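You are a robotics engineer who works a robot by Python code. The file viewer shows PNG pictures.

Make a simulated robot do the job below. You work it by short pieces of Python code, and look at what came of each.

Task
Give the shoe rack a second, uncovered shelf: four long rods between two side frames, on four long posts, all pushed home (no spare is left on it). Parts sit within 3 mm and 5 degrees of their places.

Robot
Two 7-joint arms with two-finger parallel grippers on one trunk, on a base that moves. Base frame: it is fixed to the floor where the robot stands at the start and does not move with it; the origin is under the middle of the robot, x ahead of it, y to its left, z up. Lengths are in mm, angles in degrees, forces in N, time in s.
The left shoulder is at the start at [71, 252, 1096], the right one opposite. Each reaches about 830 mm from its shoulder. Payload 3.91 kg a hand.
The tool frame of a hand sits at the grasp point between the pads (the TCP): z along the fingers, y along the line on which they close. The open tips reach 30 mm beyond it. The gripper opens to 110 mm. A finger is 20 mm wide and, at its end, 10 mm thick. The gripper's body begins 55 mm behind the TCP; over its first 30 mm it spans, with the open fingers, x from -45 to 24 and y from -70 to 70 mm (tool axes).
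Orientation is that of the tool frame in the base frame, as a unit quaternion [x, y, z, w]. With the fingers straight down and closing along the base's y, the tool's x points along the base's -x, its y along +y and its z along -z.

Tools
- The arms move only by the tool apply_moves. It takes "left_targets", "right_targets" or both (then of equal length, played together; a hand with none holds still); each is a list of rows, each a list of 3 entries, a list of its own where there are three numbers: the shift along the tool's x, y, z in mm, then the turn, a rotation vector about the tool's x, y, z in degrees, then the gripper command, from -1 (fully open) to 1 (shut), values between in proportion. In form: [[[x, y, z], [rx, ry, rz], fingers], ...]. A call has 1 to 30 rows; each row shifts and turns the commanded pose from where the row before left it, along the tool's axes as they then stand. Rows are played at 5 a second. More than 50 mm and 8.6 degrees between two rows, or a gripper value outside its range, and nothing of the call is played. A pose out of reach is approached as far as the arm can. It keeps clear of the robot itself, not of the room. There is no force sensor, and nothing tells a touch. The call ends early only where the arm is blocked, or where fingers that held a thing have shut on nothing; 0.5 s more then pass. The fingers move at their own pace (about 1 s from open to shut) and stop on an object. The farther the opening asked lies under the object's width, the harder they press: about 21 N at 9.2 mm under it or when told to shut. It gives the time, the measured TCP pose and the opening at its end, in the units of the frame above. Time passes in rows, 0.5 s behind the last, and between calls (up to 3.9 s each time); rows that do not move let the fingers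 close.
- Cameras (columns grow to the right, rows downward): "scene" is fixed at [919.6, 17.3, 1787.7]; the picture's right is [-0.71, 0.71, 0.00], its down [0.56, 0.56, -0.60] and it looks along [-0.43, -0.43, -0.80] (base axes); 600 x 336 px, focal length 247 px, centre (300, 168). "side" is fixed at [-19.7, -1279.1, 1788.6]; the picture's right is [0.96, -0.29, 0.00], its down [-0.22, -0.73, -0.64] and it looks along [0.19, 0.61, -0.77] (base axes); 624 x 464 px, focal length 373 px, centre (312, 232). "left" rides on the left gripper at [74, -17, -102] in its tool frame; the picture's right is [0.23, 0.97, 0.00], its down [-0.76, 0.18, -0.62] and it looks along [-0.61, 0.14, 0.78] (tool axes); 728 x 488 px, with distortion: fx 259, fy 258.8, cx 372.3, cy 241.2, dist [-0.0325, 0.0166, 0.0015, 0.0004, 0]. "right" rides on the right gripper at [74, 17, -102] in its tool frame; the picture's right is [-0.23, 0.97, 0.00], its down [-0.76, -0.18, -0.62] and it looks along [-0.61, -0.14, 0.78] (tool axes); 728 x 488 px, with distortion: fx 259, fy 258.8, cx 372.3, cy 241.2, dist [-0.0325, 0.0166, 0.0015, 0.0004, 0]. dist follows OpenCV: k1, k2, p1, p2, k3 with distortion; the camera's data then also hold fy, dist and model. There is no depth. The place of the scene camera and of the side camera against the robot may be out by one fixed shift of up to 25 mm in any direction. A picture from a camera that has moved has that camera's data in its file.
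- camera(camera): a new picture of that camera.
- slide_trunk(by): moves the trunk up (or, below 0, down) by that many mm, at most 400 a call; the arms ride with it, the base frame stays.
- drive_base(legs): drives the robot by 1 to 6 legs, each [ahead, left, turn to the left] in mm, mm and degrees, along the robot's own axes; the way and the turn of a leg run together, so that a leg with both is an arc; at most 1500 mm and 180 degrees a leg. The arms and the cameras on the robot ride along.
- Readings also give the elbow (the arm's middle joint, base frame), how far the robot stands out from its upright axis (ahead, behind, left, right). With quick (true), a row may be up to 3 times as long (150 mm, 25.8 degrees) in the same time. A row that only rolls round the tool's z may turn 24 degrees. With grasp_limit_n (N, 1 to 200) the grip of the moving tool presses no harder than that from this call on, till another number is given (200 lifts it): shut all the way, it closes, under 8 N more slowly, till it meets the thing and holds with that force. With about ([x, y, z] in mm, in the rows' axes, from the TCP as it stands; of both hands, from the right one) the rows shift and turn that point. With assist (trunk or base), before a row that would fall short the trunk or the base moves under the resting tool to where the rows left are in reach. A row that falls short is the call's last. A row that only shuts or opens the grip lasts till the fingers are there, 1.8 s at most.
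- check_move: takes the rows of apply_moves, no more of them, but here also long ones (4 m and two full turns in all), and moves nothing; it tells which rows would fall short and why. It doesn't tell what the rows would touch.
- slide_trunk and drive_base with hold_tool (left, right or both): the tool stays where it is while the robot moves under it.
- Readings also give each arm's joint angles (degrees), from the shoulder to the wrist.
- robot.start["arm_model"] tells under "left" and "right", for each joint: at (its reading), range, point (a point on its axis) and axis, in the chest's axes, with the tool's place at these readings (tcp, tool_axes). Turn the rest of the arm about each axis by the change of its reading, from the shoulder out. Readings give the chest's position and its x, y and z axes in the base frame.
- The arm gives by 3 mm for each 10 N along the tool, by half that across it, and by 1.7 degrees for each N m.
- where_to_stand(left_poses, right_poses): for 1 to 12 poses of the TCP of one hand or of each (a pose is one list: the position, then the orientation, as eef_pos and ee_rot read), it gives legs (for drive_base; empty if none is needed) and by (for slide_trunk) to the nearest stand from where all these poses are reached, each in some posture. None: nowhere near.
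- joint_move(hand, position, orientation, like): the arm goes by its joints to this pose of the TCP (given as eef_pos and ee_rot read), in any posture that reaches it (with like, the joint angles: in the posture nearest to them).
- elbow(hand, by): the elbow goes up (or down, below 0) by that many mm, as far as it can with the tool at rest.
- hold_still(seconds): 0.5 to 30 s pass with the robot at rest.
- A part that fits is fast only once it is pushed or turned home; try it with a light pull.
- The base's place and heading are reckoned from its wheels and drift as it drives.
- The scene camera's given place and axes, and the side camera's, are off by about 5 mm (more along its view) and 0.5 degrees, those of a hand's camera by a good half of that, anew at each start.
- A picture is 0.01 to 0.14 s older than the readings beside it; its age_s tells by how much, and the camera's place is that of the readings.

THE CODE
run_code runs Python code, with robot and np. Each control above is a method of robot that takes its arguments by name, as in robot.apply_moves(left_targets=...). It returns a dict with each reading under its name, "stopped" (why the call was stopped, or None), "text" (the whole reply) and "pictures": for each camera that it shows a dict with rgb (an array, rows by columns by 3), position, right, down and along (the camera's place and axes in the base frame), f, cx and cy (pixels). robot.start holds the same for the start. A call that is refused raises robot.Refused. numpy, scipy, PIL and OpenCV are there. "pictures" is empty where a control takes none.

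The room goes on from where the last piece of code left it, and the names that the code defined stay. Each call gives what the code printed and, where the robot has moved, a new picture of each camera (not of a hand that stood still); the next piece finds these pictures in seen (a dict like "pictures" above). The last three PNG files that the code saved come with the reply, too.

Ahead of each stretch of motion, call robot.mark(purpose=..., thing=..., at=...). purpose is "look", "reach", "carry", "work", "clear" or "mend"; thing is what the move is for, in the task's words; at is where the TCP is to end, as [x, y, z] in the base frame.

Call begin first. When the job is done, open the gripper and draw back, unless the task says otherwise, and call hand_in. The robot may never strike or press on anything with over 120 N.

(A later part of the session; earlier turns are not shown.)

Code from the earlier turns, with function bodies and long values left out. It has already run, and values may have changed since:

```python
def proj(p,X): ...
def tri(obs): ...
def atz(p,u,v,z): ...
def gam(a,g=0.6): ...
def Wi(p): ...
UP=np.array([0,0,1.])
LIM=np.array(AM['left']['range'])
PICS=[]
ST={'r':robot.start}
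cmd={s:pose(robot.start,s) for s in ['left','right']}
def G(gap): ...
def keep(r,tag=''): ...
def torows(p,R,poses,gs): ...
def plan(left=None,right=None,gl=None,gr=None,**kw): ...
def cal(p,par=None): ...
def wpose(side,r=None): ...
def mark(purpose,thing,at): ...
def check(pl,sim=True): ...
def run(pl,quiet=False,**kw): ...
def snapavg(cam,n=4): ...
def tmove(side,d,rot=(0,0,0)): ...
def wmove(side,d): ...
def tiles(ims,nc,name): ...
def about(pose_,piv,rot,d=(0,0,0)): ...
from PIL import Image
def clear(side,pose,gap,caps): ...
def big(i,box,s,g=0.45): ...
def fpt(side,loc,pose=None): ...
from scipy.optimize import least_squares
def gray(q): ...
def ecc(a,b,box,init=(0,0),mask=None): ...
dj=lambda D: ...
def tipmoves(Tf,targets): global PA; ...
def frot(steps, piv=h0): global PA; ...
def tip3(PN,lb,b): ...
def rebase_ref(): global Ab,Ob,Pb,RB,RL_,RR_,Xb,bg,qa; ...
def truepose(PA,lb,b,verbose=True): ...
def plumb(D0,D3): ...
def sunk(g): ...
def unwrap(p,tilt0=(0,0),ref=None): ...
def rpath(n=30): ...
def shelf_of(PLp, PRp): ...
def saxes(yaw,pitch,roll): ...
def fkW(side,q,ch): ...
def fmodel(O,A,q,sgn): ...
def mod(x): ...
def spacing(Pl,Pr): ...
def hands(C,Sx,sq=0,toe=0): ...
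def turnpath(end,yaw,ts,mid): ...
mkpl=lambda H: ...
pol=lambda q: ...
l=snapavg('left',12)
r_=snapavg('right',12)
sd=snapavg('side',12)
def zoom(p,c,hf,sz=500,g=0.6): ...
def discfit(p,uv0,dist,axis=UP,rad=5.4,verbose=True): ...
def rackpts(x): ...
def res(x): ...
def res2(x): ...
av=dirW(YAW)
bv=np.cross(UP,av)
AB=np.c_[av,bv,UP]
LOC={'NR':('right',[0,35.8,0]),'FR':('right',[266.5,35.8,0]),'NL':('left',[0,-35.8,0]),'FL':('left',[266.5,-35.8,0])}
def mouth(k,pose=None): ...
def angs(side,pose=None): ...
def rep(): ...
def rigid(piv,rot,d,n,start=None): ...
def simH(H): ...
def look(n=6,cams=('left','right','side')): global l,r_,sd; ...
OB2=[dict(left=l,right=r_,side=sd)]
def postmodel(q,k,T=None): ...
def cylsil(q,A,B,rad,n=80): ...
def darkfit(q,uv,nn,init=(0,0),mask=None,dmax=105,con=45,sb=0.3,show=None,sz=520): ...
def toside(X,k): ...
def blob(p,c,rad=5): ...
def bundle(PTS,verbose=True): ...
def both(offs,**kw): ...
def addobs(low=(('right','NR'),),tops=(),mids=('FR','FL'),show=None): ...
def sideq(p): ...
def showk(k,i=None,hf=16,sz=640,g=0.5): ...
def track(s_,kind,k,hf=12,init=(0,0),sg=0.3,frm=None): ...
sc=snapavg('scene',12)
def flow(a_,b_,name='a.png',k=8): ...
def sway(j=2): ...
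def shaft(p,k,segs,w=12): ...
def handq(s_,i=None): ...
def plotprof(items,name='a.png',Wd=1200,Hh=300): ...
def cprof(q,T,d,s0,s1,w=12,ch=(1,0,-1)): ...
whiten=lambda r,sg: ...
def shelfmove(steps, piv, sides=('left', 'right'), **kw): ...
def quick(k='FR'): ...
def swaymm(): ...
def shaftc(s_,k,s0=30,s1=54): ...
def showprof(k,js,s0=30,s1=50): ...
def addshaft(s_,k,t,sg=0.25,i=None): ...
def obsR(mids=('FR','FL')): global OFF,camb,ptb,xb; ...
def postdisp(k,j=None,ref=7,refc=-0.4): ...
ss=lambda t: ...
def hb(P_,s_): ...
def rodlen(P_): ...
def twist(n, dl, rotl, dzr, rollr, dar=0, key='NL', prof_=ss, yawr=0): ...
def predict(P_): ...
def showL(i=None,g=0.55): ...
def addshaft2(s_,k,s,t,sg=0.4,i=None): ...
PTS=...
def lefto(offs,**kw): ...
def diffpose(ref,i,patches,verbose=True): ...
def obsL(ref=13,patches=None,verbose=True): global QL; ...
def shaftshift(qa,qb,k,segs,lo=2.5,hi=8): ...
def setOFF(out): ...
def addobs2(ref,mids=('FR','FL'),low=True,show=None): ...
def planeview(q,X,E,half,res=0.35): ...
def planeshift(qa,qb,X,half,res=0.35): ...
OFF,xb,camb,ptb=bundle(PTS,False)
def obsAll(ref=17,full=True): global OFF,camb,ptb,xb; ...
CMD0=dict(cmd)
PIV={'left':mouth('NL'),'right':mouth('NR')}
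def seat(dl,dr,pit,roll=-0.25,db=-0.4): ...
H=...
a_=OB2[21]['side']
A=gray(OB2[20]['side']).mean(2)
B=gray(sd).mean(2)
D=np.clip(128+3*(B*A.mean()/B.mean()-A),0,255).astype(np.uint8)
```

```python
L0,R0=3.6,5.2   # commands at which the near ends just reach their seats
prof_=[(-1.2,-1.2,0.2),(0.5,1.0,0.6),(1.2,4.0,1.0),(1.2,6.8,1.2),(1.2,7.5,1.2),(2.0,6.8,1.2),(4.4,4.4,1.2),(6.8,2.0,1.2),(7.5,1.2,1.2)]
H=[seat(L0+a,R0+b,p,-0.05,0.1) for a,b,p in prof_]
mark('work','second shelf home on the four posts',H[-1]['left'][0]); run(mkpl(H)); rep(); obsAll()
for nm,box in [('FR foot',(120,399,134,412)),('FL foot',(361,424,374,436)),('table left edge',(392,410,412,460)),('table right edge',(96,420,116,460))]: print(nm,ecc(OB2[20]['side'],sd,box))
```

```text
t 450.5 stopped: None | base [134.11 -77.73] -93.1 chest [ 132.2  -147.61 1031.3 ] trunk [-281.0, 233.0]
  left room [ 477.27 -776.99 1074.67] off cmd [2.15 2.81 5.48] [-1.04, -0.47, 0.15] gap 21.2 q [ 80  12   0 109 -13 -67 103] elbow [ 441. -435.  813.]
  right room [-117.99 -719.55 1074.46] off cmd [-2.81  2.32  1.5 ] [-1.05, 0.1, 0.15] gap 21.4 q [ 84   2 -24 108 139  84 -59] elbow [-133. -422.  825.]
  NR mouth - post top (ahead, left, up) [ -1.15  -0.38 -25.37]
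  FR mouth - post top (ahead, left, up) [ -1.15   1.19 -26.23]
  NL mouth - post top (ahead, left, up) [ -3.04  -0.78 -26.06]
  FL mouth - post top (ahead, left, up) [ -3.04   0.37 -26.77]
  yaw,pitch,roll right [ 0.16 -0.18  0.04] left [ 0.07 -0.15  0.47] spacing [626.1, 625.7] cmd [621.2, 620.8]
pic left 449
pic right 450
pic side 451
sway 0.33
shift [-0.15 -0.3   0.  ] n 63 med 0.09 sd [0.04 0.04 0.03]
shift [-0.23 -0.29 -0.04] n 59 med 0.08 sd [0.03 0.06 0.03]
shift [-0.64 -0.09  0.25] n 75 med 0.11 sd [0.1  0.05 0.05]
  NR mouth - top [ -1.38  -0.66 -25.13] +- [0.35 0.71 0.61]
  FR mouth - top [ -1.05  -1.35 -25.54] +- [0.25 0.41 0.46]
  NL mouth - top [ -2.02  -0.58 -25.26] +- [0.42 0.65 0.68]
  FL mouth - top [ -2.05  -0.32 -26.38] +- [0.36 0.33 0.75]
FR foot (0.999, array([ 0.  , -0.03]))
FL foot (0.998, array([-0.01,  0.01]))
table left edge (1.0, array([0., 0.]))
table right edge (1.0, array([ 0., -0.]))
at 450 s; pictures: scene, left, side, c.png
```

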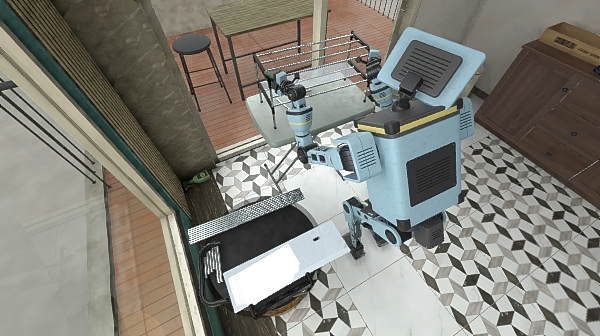

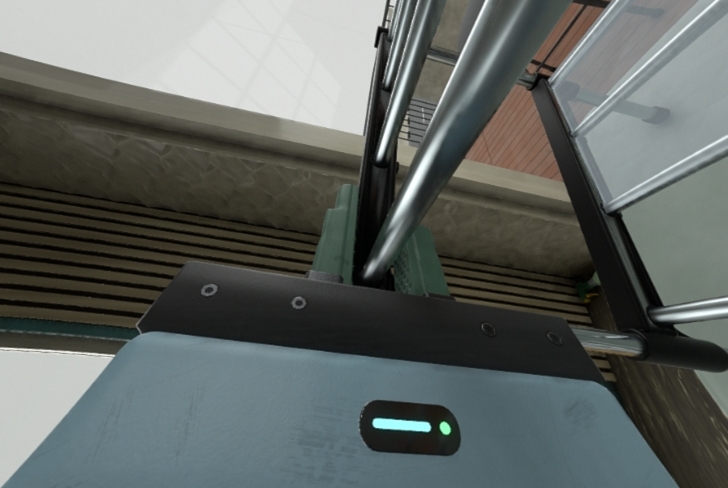

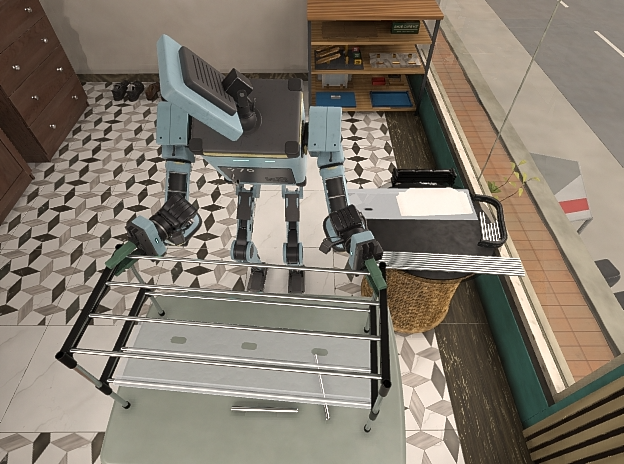

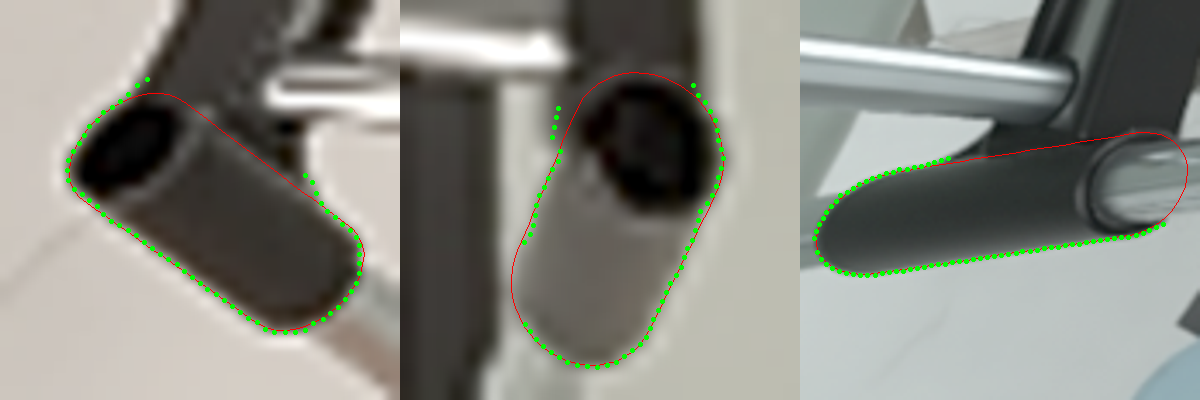

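```python
def seat2(a,b,p,toe=0,spread=0,roll=-0.05,db=0.2,da=0):
    h=seat(L0+a,R0+b,p,roll,db); return {s_:about(h[s_],fpt(s_,[16,0,0],h[s_]),UP*(-toe if s_=='left' else toe),bv*(spread/2 if s_=='left' else -spread/2)+av*da) for s_ in h}
H=[seat2(4.5,1.0,0.8,0.2),seat2(1.2,0.4,0.3,0.5),seat2(-0.8,-0.8,0,0.8),seat2(-2,-2,-0.05,1.0),seat2(-2.3,-2.3,-0.05,1.0)]
mark('work','second shelf, light pull',H[-1]['left'][0]); run(mkpl(H)); rep(); obsAll()
for nm,box in [('FR socket',(92,378,114,398)),('FL socket',(364,406,382,424)),('FR foot',(120,399,134,412)),('FL foot',(361,424,374,436))]: print(nm,ecc(OB2[20]['side'],sd,box))
print([ (j,np.round(np.linalg.norm(np.subtract(*[[p[4] for p in PTS if p[:4]==(j,'side','mid',k)][0] for k in ('FL','FR')])),2)) for j in range(20,len(OB2))])
```

```text
t 451.7 stopped: None | base [134.11 -77.73] -93.1 chest [ 132.35 -148.61 1032.3 ] trunk [-281.0, 233.0]
  left room [ 476.97 -777.45 1078.14] off cmd [ 1.99  1.3  -1.66] [0.1, -0.08, 0.32] gap 21.2 q [ 80  12   1 109 -11 -67 103] elbow [ 441. -435.  815.]
  right room [-117.45 -721.27 1076.66] off cmd [-2.73 -0.39 -0.49] [0.06, 0.26, -0.5] gap 21.4 q [ 84   2 -24 108 139  84 -60] elbow [-134. -424.  826.]
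  NR mouth - post top (ahead, left, up) [  0.7   -0.03 -23.19]
  FR mouth - post top (ahead, left, up) [  0.69   3.16 -23.31]
  NL mouth - post top (ahead, left, up) [ -2.26  -0.82 -22.8 ]
  FL mouth - post top (ahead, left, up) [ -2.29  -3.6  -22.82]
  yaw,pitch,roll right [ 0.5  -0.03 -0.22] left [-0.78 -0.   -0.02] spacing [625.9, 619.9] cmd [621.8, 612.0]
pic left 452
pic right 453
pic side 454
sway -0.08
shift [-0.79 -0.69  0.01] n 64 med 0.07 sd [0.04 0.04 0.03]
shift [ 0.58 -0.64  0.82] n 51 med 0.16 sd [0.06 0.1  0.05]
shift [-1.72 -2.54  0.2 ] n 76 med 0.09 sd [0.08 0.04 0.03]
  NR mouth - top [  0.1   -0.22 -22.64] +- [0.35 0.71 0.61]
  FR mouth - top [  0.42  -0.06 -23.02] +- [0.25 0.41 0.46]
  NL mouth - top [ -1.81   0.8  -21.29] +- [0.42 0.65 0.68]
  FL mouth - top [ -1.84  -2.08 -21.77] +- [0.36 0.33 0.75]
FR socket (0.988, array([-0.09,  0.02]))
FL socket (0.984, array([-0.08, -0.1 ]))
FR foot (0.999, array([-0.02,  0.02]))
FL foot (0.999, array([-0.01, -0.01]))
[(20, np.float64(321.3)), (21, np.float64(319.47)), (22, np.float64(319.26)), (23, np.float64(321.21)), (24, np.float64(319.54)), (25, np.float64(319.45))]
at 452 s; pictures: scene, left, side, c.png
```

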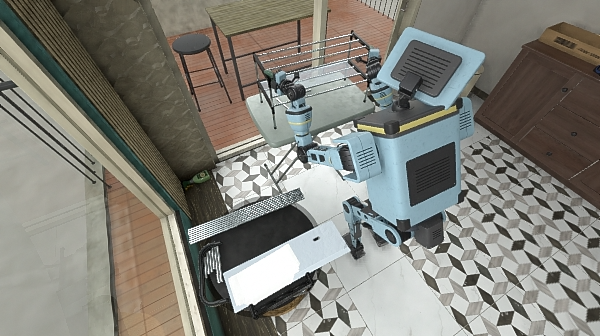

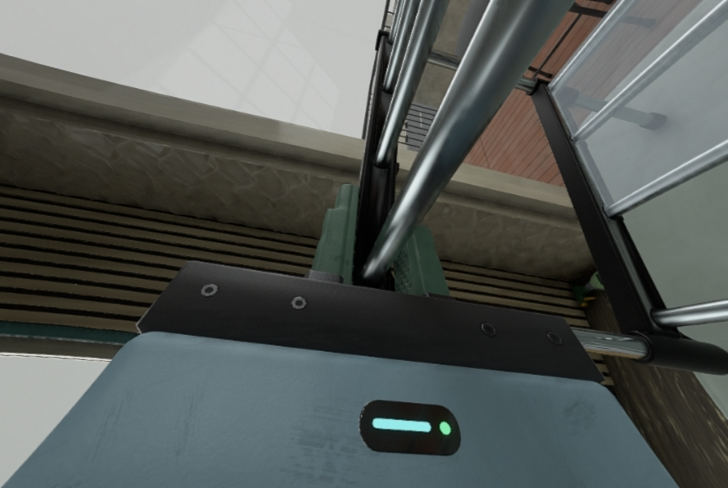

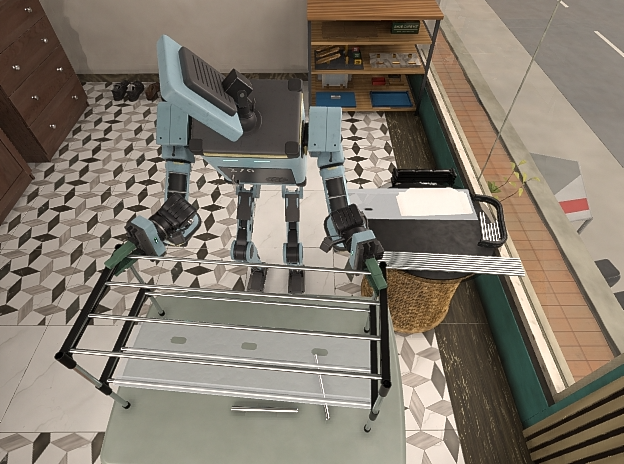

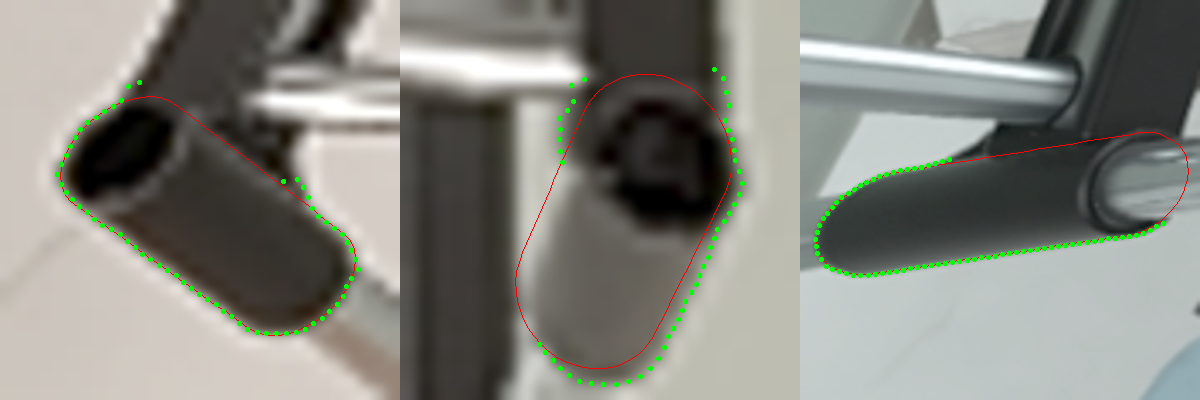

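```python
for j in (20,23,24,25): print(j,ecc(OB2[20]['right'],OB2[j]['right'],(345,6,366,40)),ecc(OB2[20]['right'],OB2[j]['right'],(346,140,376,168)),ecc(OB2[20]['left'],OB2[j]['left'],(378,26,396,52)),ecc(OB2[20]['left'],OB2[j]['left'],(370,150,394,174)))
q=sideq(sd); A_,B_=ptb(xb,'mouth','FL',23),ptb(xb,'cap','FL',23); ims=[]; sh=darkfit(q,*cylsil(q,A_,B_,8.4),show=ims,sb=0.05); uv=proj(q,(A_+B_)/2)[0]+sh
fr=[p[4] for p in PTS if p[:4]==(25,'side','mid','FR')][0]; print(np.linalg.norm(uv-fr))
zz=ptb(xb,'top','FR',0)[2]+25
for j,h in ((20,-20.9),(21,-25),(22,-25.3),(23,-22.7),(24,-25.3),(25,-22.7)):
    u=[[p[4] for p in PTS if p[:4]==(j,'side','mid',k)][0] for k in ('FL','FR')]
    if j==25: u[0]=uv
    X=[atz(q,*v,ptb(xb,'top',k,0)[2]+25+h) for v,k in zip(u,('FL','FR'))]; print(j,round(np.linalg.norm(X[0]-X[1]),1),[(AB.T@(x-ptb(xb,'sock',k,0)))[:2] for x,k in zip(X,('FL','FR'))])
print(np.linalg.norm(ptb(xb,'sock','FL',0)-ptb(xb,'sock','FR',0))); tiles(ims,1,'a.png')
```

```text
20 (1.0, array([0., 0.])) (1.0, array([0., 0.])) (1.0, array([0., 0.])) (1.0, array([0., 0.]))
23 (0.827, array([ 1.14, -0.78])) (0.99, array([ 0.66, -0.35])) (0.917, array([-1.46, -0.34])) (0.997, array([-0.29, -0.24]))
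24 (0.937, array([ 0.72, -0.41])) (0.992, array([ 0.52, -0.24])) (0.976, array([-1.74, -0.52])) (0.998, array([-0.69, -0.39]))
25 (0.853, array([0.57, 1.15])) (0.989, array([ 0.51, -0.08])) (0.94, array([-0.96,  2.68])) (0.998, array([-0.2,  0.3]))
shift [-0.59 -0.2  -0.05] n 59 med 0.1 sd [0.04 0.05 0.03]
320.0820714093125
20 626.1 [array([ 0.35, -0.27]), array([-0.32, -0.52])]
21 625.6 [array([-0.93, -1.23]), array([-0.73, -1.02])]
22 625.4 [array([-0.66, -1.18]), array([-0.86, -0.74])]
23 627.2 [array([-0.51, -0.02]), array([-0.31, -1.42])]
24 626.2 [array([-1.83, -0.54]), array([-1.2 , -0.93])]
25 624.8 [array([-0.78, -1.09]), array([ 0.32, -0.04])]
625.818033775953
at 452 s; pictures: a.png
```

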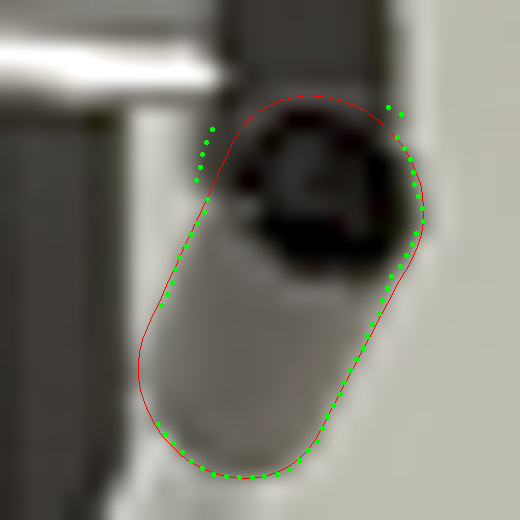

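```python
PTS=[p for p in PTS if not (p[0]==25 and p[1]=='side')]
def seat3(a,b,p,toe,spread,t):
    h=seat2(a,b,p,toe,spread,db=0.2+0.5*t); h['left']=(h['left'][0]+av*0.7*t,h['left'][1]); return h
H=[seat3(-1,-1,0.15,1.0,0,0.5),seat3(1.0,1.0,0.5,1.0,0,1),seat3(2.8,2.5,0.8,1.0,0,1),seat3(3.0,2.7,0.8,1.0,0,1),seat3(2.0,1.5,0.5,0.85,1.5,1),seat3(1.2,0.4,0.15,0.7,3.0,1)]
mark('work','second shelf home on the four posts',H[-1]['left'][0]); run(mkpl(H)); rep(); o=look(10)
def farfit(p,h=-25.1):
    q=sideq(p); X=[]
    for k in ('FL','FR'):
        A_=ptb(xb,'sock',k,0); A_=A_+UP*(ptb(xb,'top',k,0)[2]-A_[2]+h); B_=A_+UP*50; sh=darkfit(q,*cylsil(q,A_,B_,8.4),sb=0.05); X.append(atz(q,*(proj(q,(A_+B_)/2)[0]+sh),A_[2]+25)); print(k,'over its socket by',(AB.T@(X[-1]-A_))[:2])
    print('far spacing',round(np.linalg.norm(X[0]-X[1]),1))
farfit(sd); print('sway',swaymm())
pl=plan(left=[tmove('left',[0,0,-115])],right=[tmove('right',[0,0,-115])]); check(pl); print(G(45))
```

```text
t 453.3 stopped: None | base [134.11 -77.73] -93.1 chest [ 132.37 -148.29 1031.9 ] trunk [-281.0, 233.0]
  left room [ 478.09 -779.38 1075.79] off cmd [ 1.1   0.45 -0.38] [-0.15, -0.05, 0.01] gap 21.4 q [ 80  13   1 108 -11 -66 103] elbow [ 446. -435.  813.]
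  right room [-117.54 -719.88 1074.81] off cmd [-1.72  1.11  0.46] [-0.04, 0.24, 0.14] gap 21.4 q [ 84   2 -24 108 139  84 -60] elbow [-133. -422.  823.]
  NR mouth - post top (ahead, left, up) [ -0.65  -0.42 -24.99]
  FR mouth - post top (ahead, left, up) [ -0.68   4.35 -25.59]
  NL mouth - post top (ahead, left, up) [ -0.41   0.48 -25.18]
  FL mouth - post top (ahead, left, up) [ -0.43  -2.34 -24.96]
  yaw,pitch,roll right [ 0.84 -0.13 -0.2 ] left [-0.79  0.05 -0.02] spacing [627.6, 620.0] cmd [624.6, 617.7]
pic left 455
pic right 456
pic side 457
shift [ 0.21  0.04 -0.04] n 64 med 0.1 sd [0.03 0.05 0.03]
FL over its socket by [0.04 0.38]
shift [ 0.54 -0.44 -0.02] n 63 med 0.05 sd [0.04 0.03 0.02]
FR over its socket by [-0.94  0.62]
far spacing 625.6
sway 0.5
   sim left 3 [ 444. -670. 1076.] q [ 73.  11.  -1. 132. -14. -83. 101.] err 0.0 elbow [ 432. -407.  782.]
   sim right 3 [ -55. -623. 1075.] q [ 80.  -4. -34. 124. 128.  98. -66.] err 0.0 elbow [ -94. -405.  805.]
check: 4 rows; every row is in reach
0.18181818181818177
at 453 s; pictures: scene, side
```

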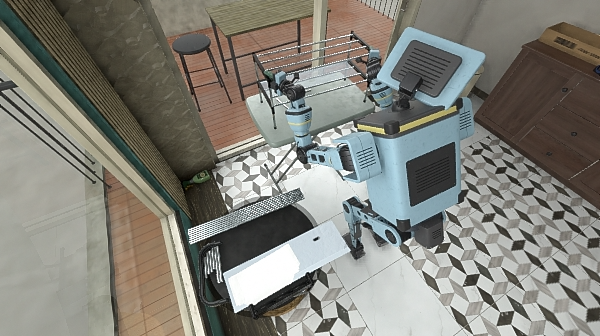

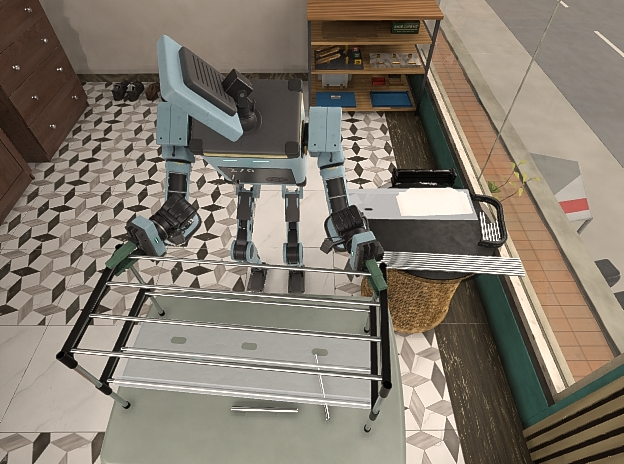

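```python
X,e=tri([(cal(sd),361,256),(cal(sc),302,193)]); print('spare rods end',Wi(X),e); assert X[2]<680
back=[0,0,0,4,16,36,60,84,103,113,115]; gaps=[34,48,52,54,56,60,70,85,100,110,110]
pl={}
for s_ in cmd:
    ps=[tmove(s_,[0,0,-b]) for b in back]; pl[s_]=(ps,torows(*cmd[s_],ps,[G(g) for g in gaps]))
print([round(G(g),2) for g in gaps])
mark('clear','second shelf',pl['left'][0][-1][0]); run(pl); o=look(12); sc=snapavg('scene',10); farfit(sd); print('sway',swaymm())
big(sd['id'],(20,190,440,450),3.8,0.7).save('a.png'); big(sc['id'],(230,15,400,150),8,0.7).save('b.png')
tiles([Image.fromarray(gam(l['rgb'],0.6)),Image.fromarray(gam(r_['rgb'],0.6))],2,'c.png')
```

```text
spare rods end [ 526.05 -360.4   587.67] [4.4, 4.4]
[0.38, 0.13, 0.05, 0.02, -0.02, -0.09, -0.27, -0.55, -0.82, -1.0, -1.0]
t 456.3 stopped: None | base [134.11 -77.73] -93.1 chest [ 132.3  -148.41 1032.2 ] trunk [-281.0, 233.0]
  left room [ 446.78 -668.83 1076.  ] off cmd [ 3.11  0.94 -0.37] [-0.22, -0.15, -0.05] gap 110.0 q [ 72  12  -1 133 -13 -83 102] elbow [ 437. -407.  778.]
  right room [ -57.36 -622.09 1074.76] off cmd [-1.95  1.04  0.04] [0.06, 0.06, 0.13] gap 110.0 q [ 80  -3 -34 124 129  99 -66] elbow [-101. -408.  807.]
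pic left 458
pic right 459
pic side 460
pic scene 461
shift [ 0.25  0.07 -0.03] n 64 med 0.07 sd [0.03 0.05 0.03]
FL over its socket by [0.08 0.47]
shift [ 0.26 -0.3   0.01] n 64 med 0.08 sd [0.04 0.04 0.03]
FR over its socket by [-0.62  0.22]
far spacing 626.1
sway 0.14
at 456 s; pictures: scene, right, left, side, a.png, b.png, c.png
```

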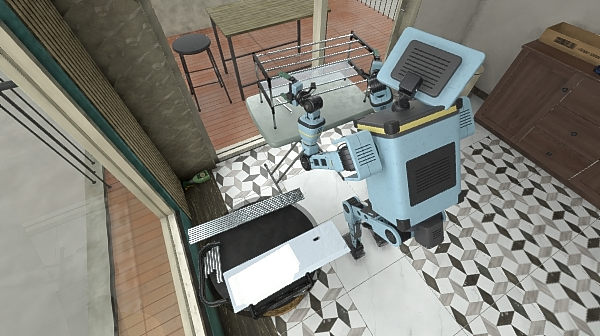

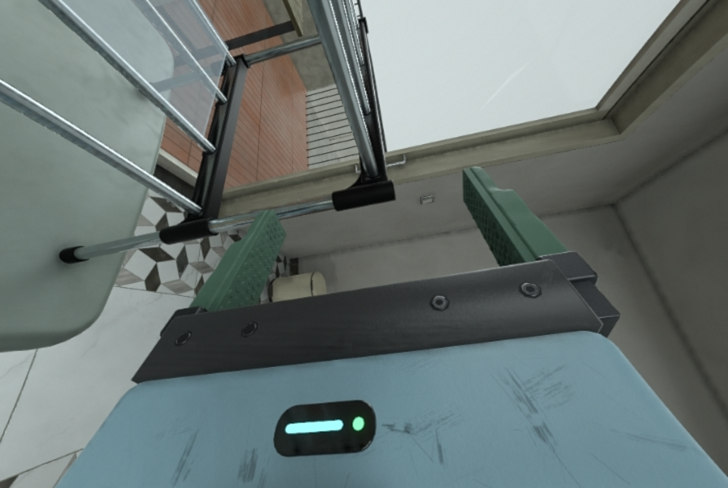

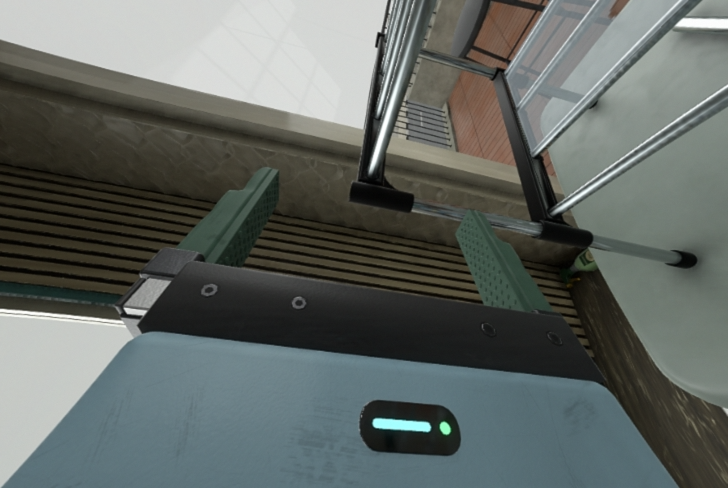

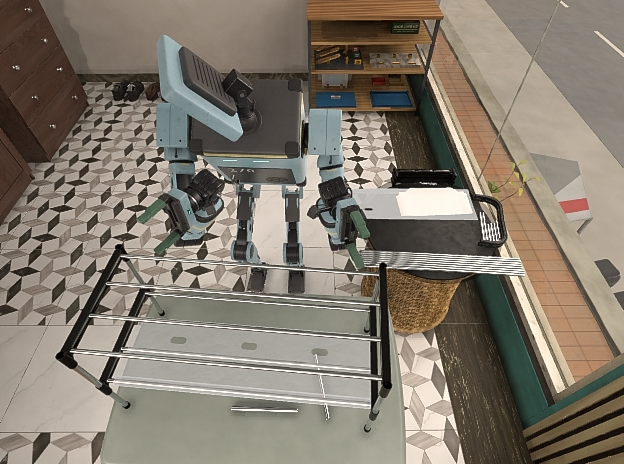

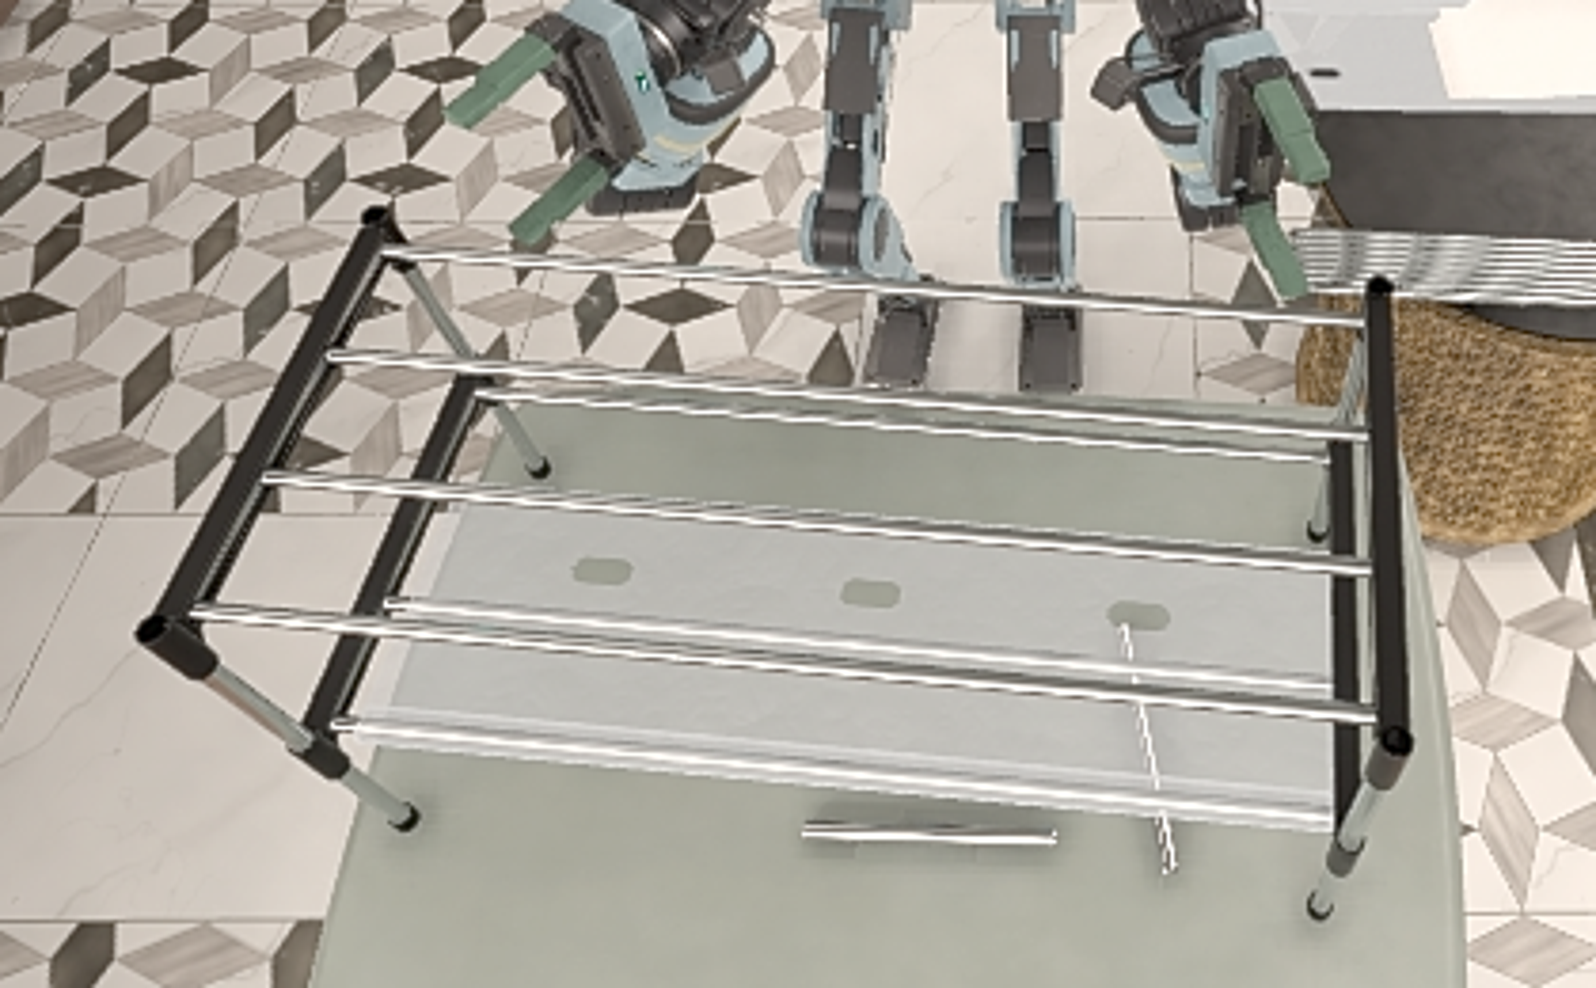

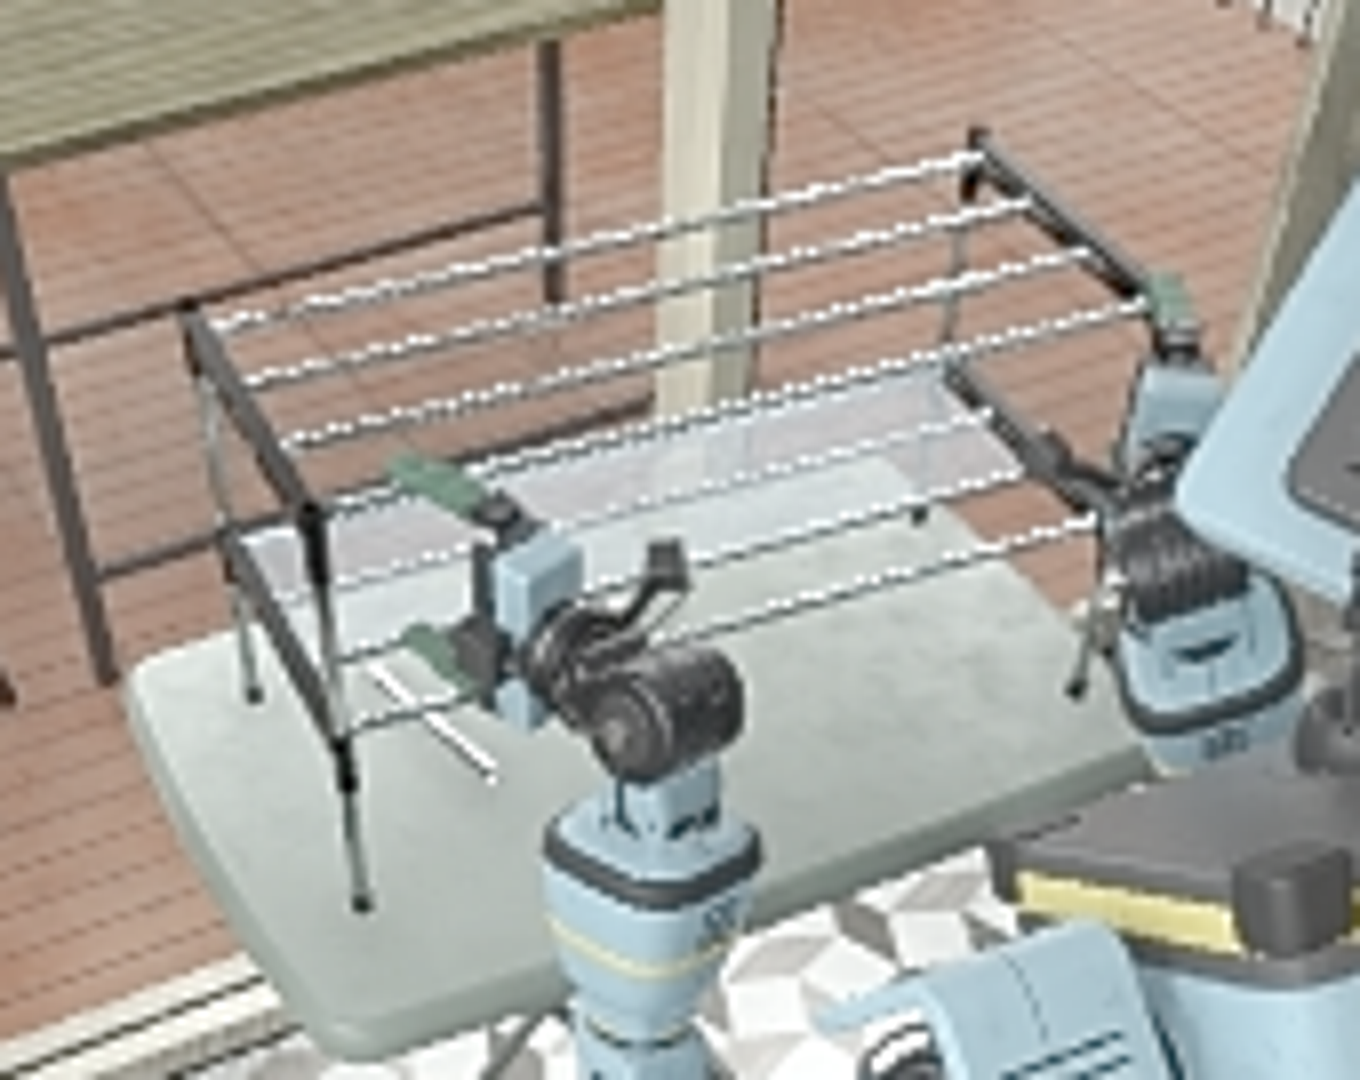

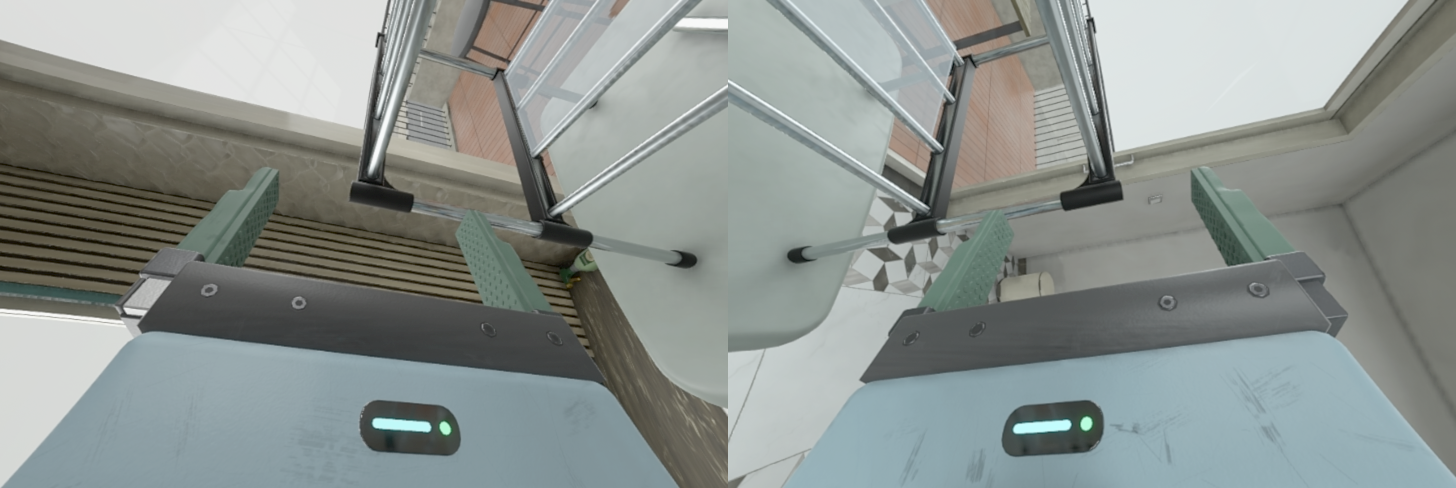

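```python
prev=sd; keep(robot.hold_still(seconds=4)); o=look(12); farfit(sd); print('sway',swaymm())
for nm,box in [('FR',(52,345,82,372)),('FL',(374,374,396,400)),('NR',(110,240,134,264)),('NL',(376,258,392,280))]: print('drift',nm,ecc(prev,sd,box))
ims=[]; qs=sideq(sd); X={}
for k,p in (('NL',l),('NR',r_)):
    q=cal(p); S_=ptb(xb,'sock',k,0); gap=ptb(xb,'top',k,0)[2]-S_[2]-25.1; A_=S_+UP*gap
    su=darkfit(q,*cylsil(q,A_,A_+UP*50,8.4,120),show=ims,sz=400,con=25,sb=0.1); sl=darkfit(q,*cylsil(q,S_,S_-UP*50,8.4,120),show=ims,sz=400,con=25,sb=0.1); ss_=darkfit(qs,*cylsil(qs,A_,A_+UP*50,8.4),show=ims,sz=400,sb=0.05)
    uu=proj(q,A_+UP*25)[0]+su-sl; us=proj(qs,A_+UP*25)[0]+ss_
    y=least_squares(lambda y:np.r_[(proj(q,A_+UP*25+y)[0]-uu)/0.5,(proj(qs,A_+UP*25+y)[0]-us)/0.15],[0,0,0]).x; X[k]=A_+y; print(k,'upper sleeve off its seat (ahead, left, up)',AB.T@y,'bare post',round(gap+y[2],1))
print('near spacing',round(np.linalg.norm(X['NL']-X['NR']),1)); tiles(ims,3,'a.png')
caps=[(ptb(xb,'sock',k,0),ptb(xb,'top',k,0)+UP*25,8.4) for k in LOC]+[(ptb(xb,'top','NL',0)+UP*11+av*16,ptb(xb,'top','NR',0)+UP*11+av*16,5)]
print('hand clearance',[clear(s_,wpose(s_),110,caps) for s_ in cmd])
P0=[p for p in PICS if p['cam']=='side'][0]; P1=[p for p in PICS if p['cam']=='scene'][0]; sc=snapavg('scene',6)
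tiles([Image.fromarray(p['rgb']).resize((936,int(936*p['rgb'].shape[0]/p['rgb'].shape[1])),Image.BICUBIC) for p in (P0,sd,P1,sc)],2,'b.png')
```

```text
pic left 462
pic right 463
pic side 464
shift [ 0.26  0.06 -0.03] n 64 med 0.07 sd [0.03 0.05 0.03]
FL over its socket by [0.08 0.47]
shift [ 0.27 -0.3   0.01] n 64 med 0.07 sd [0.04 0.04 0.03]
FR over its socket by [-0.62  0.22]
far spacing 626.1
sway 0.13
drift FR (1.0, array([-0.,  0.]))
drift FL (1.0, array([ 0., -0.]))
drift NR (1.0, array([ 0., -0.]))
drift NL (1.0, array([-0., -0.]))
shift [-0.62  1.92 -0.28] n 92 med 0.12 sd [0.07 0.04 0.03]
shift [-0.84  0.98 -0.07] n 59 med 0.11 sd [0.07 0.04 0.04]
shift [ 0.69  0.21 -0.02] n 49 med 0.16 sd [0.05 0.06 0.03]
NL upper sleeve off its seat (ahead, left, up) [ 0.24  1.58 -0.45] bare post 121.1
shift [ 0.46 -0.17  0.25] n 93 med 0.11 sd [0.07 0.04 0.03]
shift [ 0.48 -0.14 -0.06] n 80 med 0.12 sd [0.08 0.04 0.04]
shift [ 0.57 -0.08 -0.01] n 53 med 0.11 sd [0.05 0.04 0.03]
NR upper sleeve off its seat (ahead, left, up) [-0.56  1.1  -0.02] bare post 121.5
near spacing 626.3
hand clearance [[np.float64(49.3), np.float64(124.6)], [np.float64(58.3), np.float64(122.3)]]
pic scene 465
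at 460 s; pictures: scene, side, a.png, b.png
```

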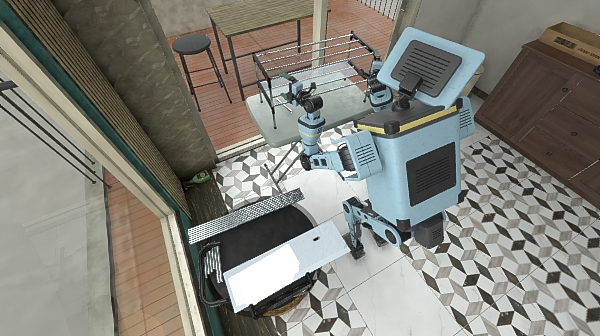

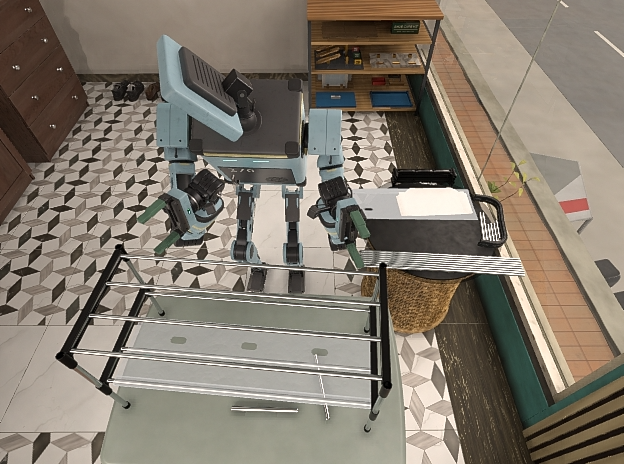

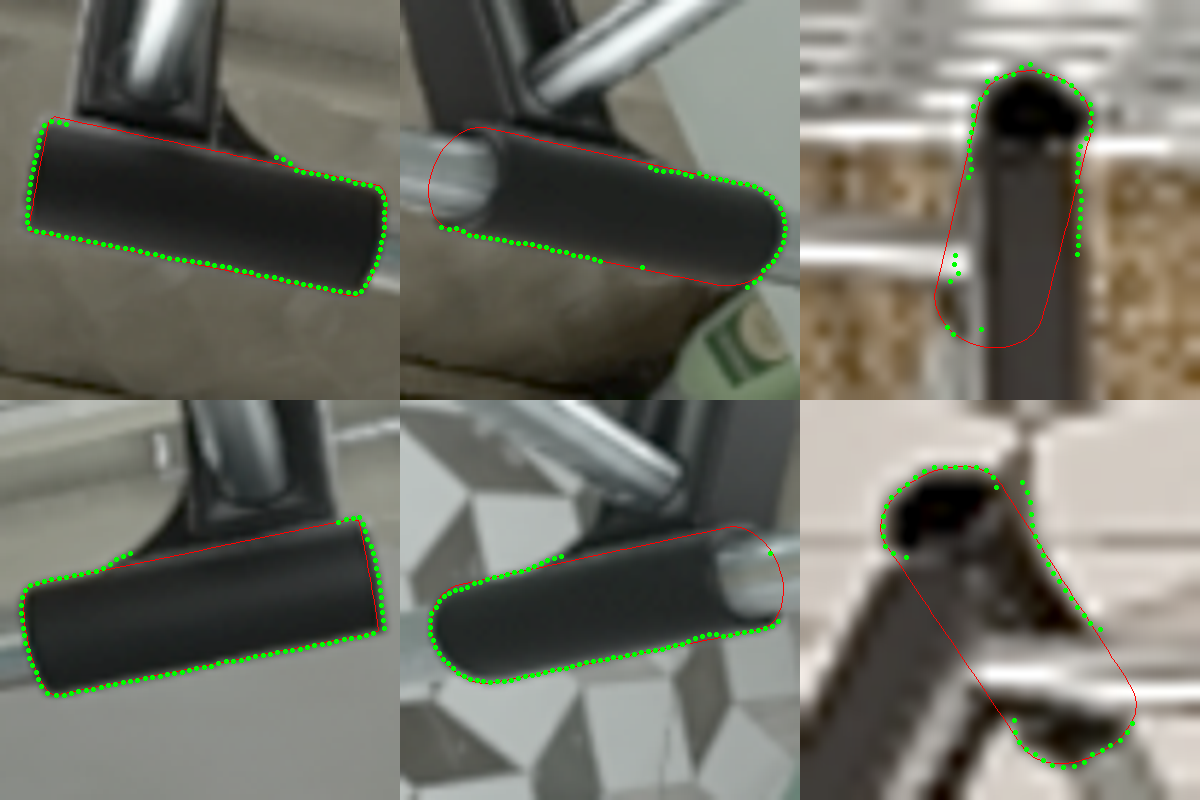

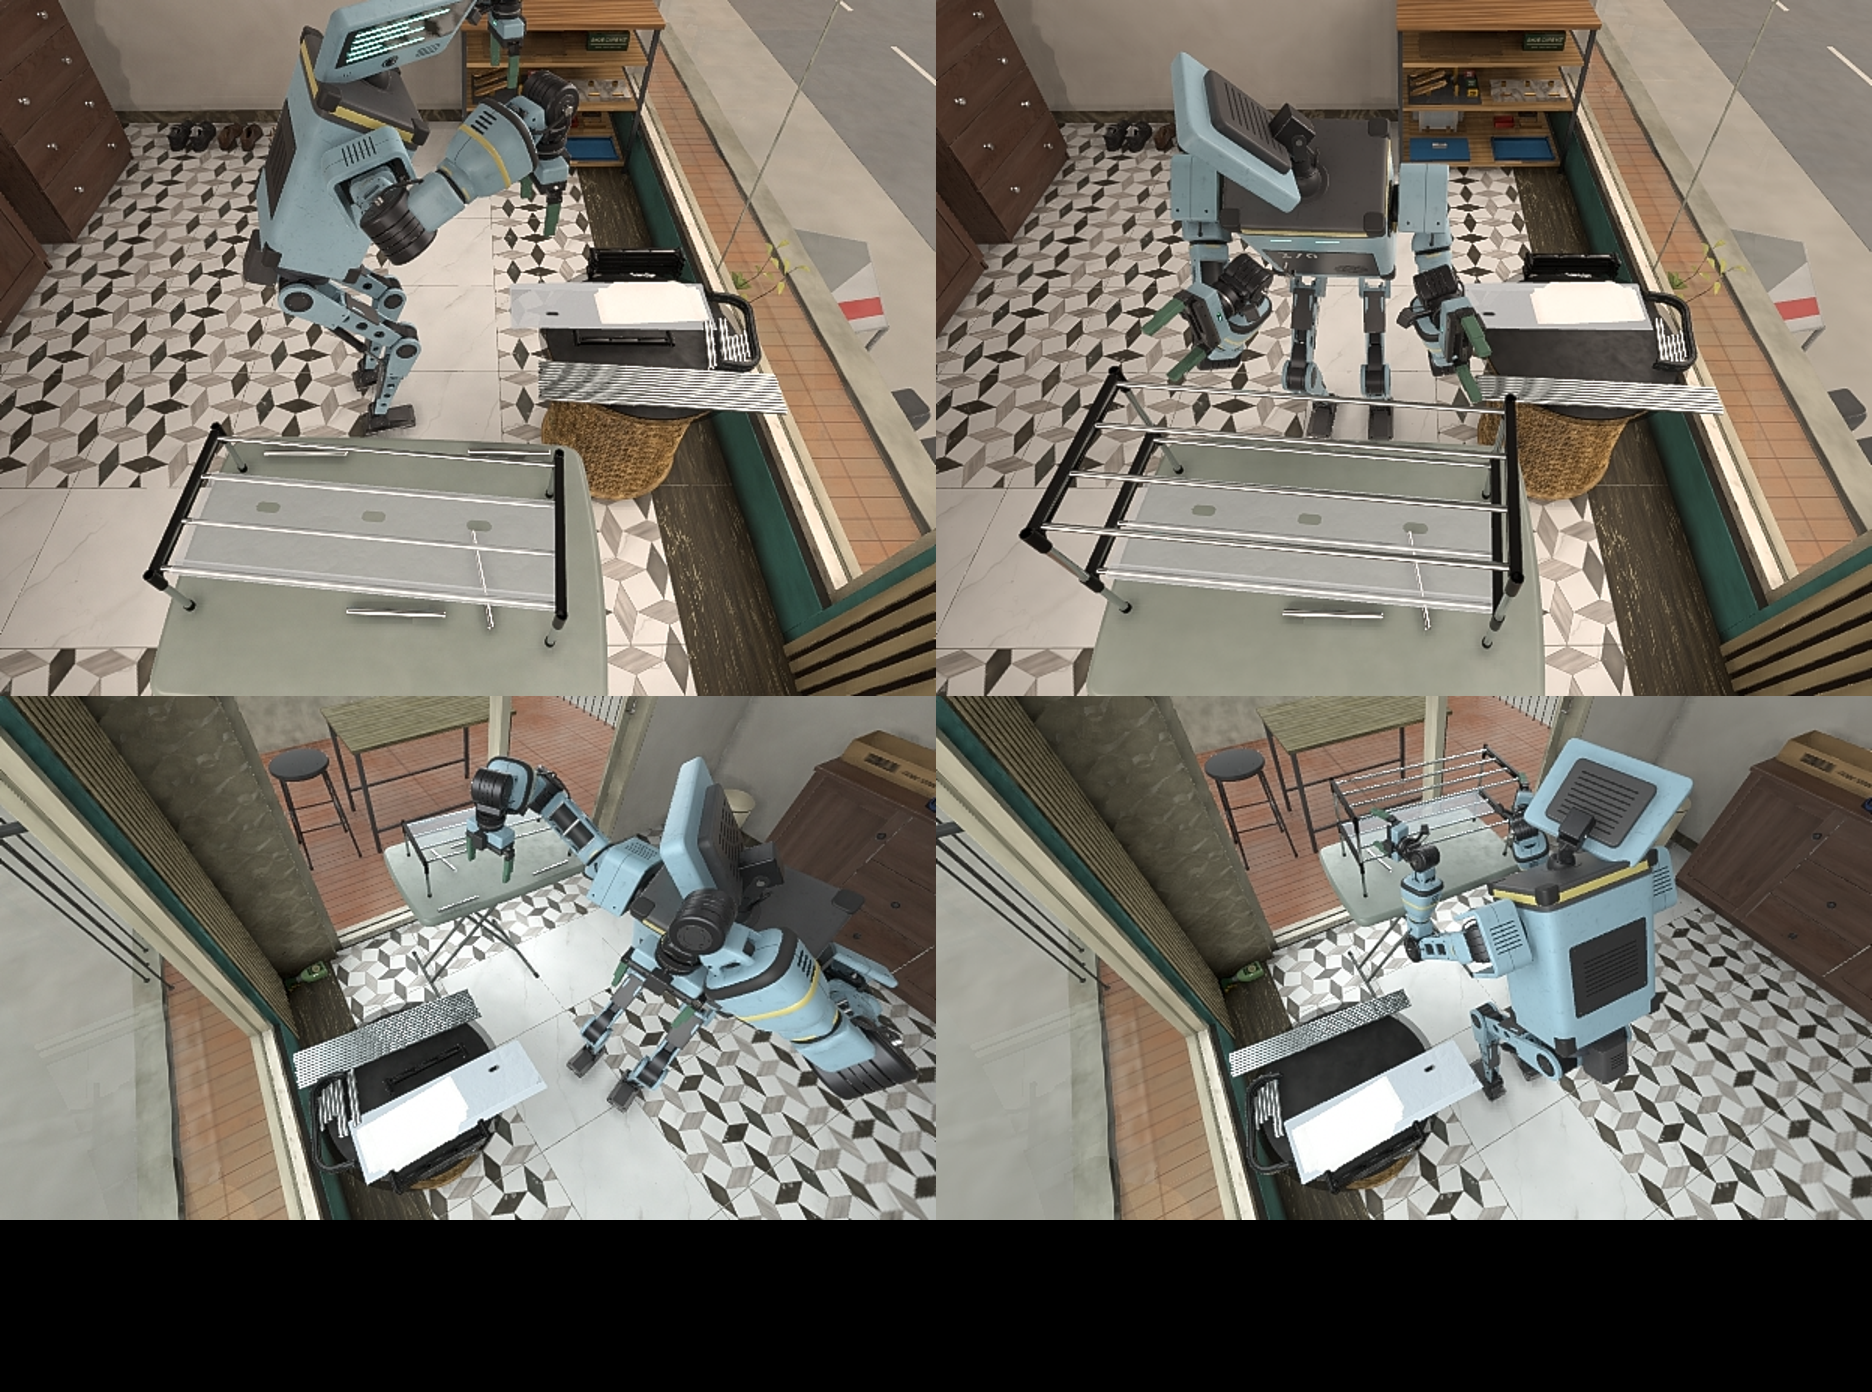

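```python
print(LIM)
for d in ([-60,0,0],[-60,0,50]):
    pl=plan(left=[wmove('left',AB@np.array(d,float))],right=[wmove('right',AB@np.array(d,float))]); check(pl)
print({k:v for k,v in ST['r'].items() if 'stands' in k or 'out' in k})
qs=cal(sd); print('floor at the back: shelf foot',Wi(atz(qs,310,112,0)),Wi(atz(qs,417,115,0)),'shoes',Wi(atz(qs,160,100,0)))
```

```text
[[ -66.  170.]
 [ -23.  147.]
 [-147.  147.]
 [   2.  144.]
 [-164.  164.]
 [-115.  115.]
 [-172.  172.]]
   sim left 1 [ 449. -610. 1076.] q [ 70.  12.   1. 144. -12. -92.  99.] err 0.1 elbow [ 441. -396.  773.]
   sim right 1 [ -50. -563. 1075.] q [ 78.  -6. -39. 134. 122. 105. -72.] err 0.0 elbow [ -83. -396.  797.]
check: 2 rows; every row is in reach
   sim left 1 [ 449. -610. 1126.] q [  82.   12.    0.  141.  -11. -100.   96.] err 0.0 elbow [ 439. -441.  821.]
   sim right 1 [ -50. -563. 1125.] q [ 86.  -9. -35. 131. 124. 108. -79.] err 0.0 elbow [ -64. -426.  839.]
check: 2 rows; every row is in reach
{'stands out': [601.0, 318.0, 375.0, 314.0]}
floor at the back: shelf foot [ 310.85 1594.23    0.  ] [1216.56 1547.31    0.  ] shoes [-1025.34  1787.35     0.  ]
at 460 s; pictures: scene, side
```

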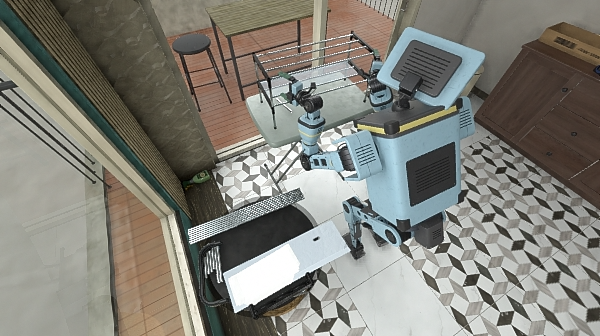

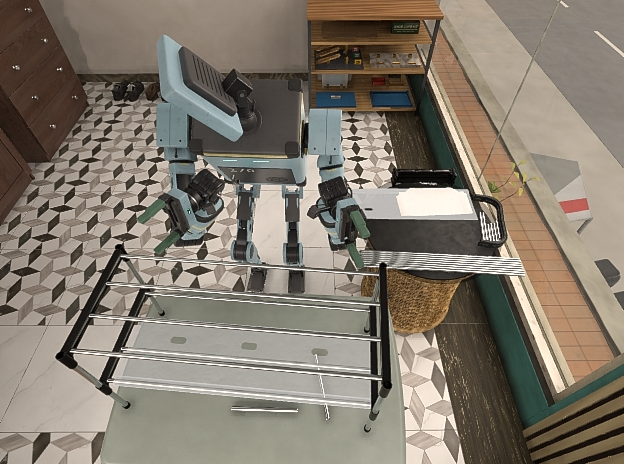

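```python
d=np.array([-60,0,50.]); mark('clear','second shelf',cmd['left'][0]+AB@d); both([d*ss(t) for t in (0.25,0.5,0.75,1)])
o=look(10); farfit(sd)
for nm,box in [('FR',(52,345,82,372)),('FL',(374,374,396,400)),('NR',(110,240,134,264)),('NL',(376,258,392,280))]: print('drift',nm,ecc(prev,sd,box))
print('hand clearance',[clear(s_,wpose(s_),110,caps) for s_ in cmd])
```

```text
t 461.5 stopped: None | base [134.11 -77.73] -93.1 chest [ 132.32 -148.51 1031.9 ] trunk [-281.0, 233.0]
  left room [ 450.88 -608.66 1125.42] off cmd [ 1.67  1.37 -0.96] [-0.23, -0.1, -0.01] gap 110.0 q [  81   12    1  141  -10 -100   96] elbow [ 441. -440.  819.]
  right room [ -53.18 -561.95 1124.3 ] off cmd [-3.31  1.44 -0.42] [0.2, 0.06, 0.13] gap 110.0 q [ 85 -11 -34 132 123 107 -80] elbow [ -54. -422.  835.]
pic left 466
pic right 467
pic side 468
shift [ 0.26  0.06 -0.03] n 64 med 0.07 sd [0.03 0.05 0.03]
FL over its socket by [0.08 0.47]
shift [ 0.26 -0.29  0.01] n 64 med 0.08 sd [0.04 0.04 0.03]
FR over its socket by [-0.61  0.22]
far spacing 626.1
drift FR (1.0, array([-0.01,  0.01]))
drift FL (1.0, array([ 0., -0.]))
drift NR (1.0, array([-0.01,  0.  ]))
drift NL (1.0, array([-0.01, -0.  ]))
hand clearance [[np.float64(104.4), np.float64(184.9)], [np.float64(109.6), np.float64(182.7)]]
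at 461 s; pictures: scene, right, left, side
```

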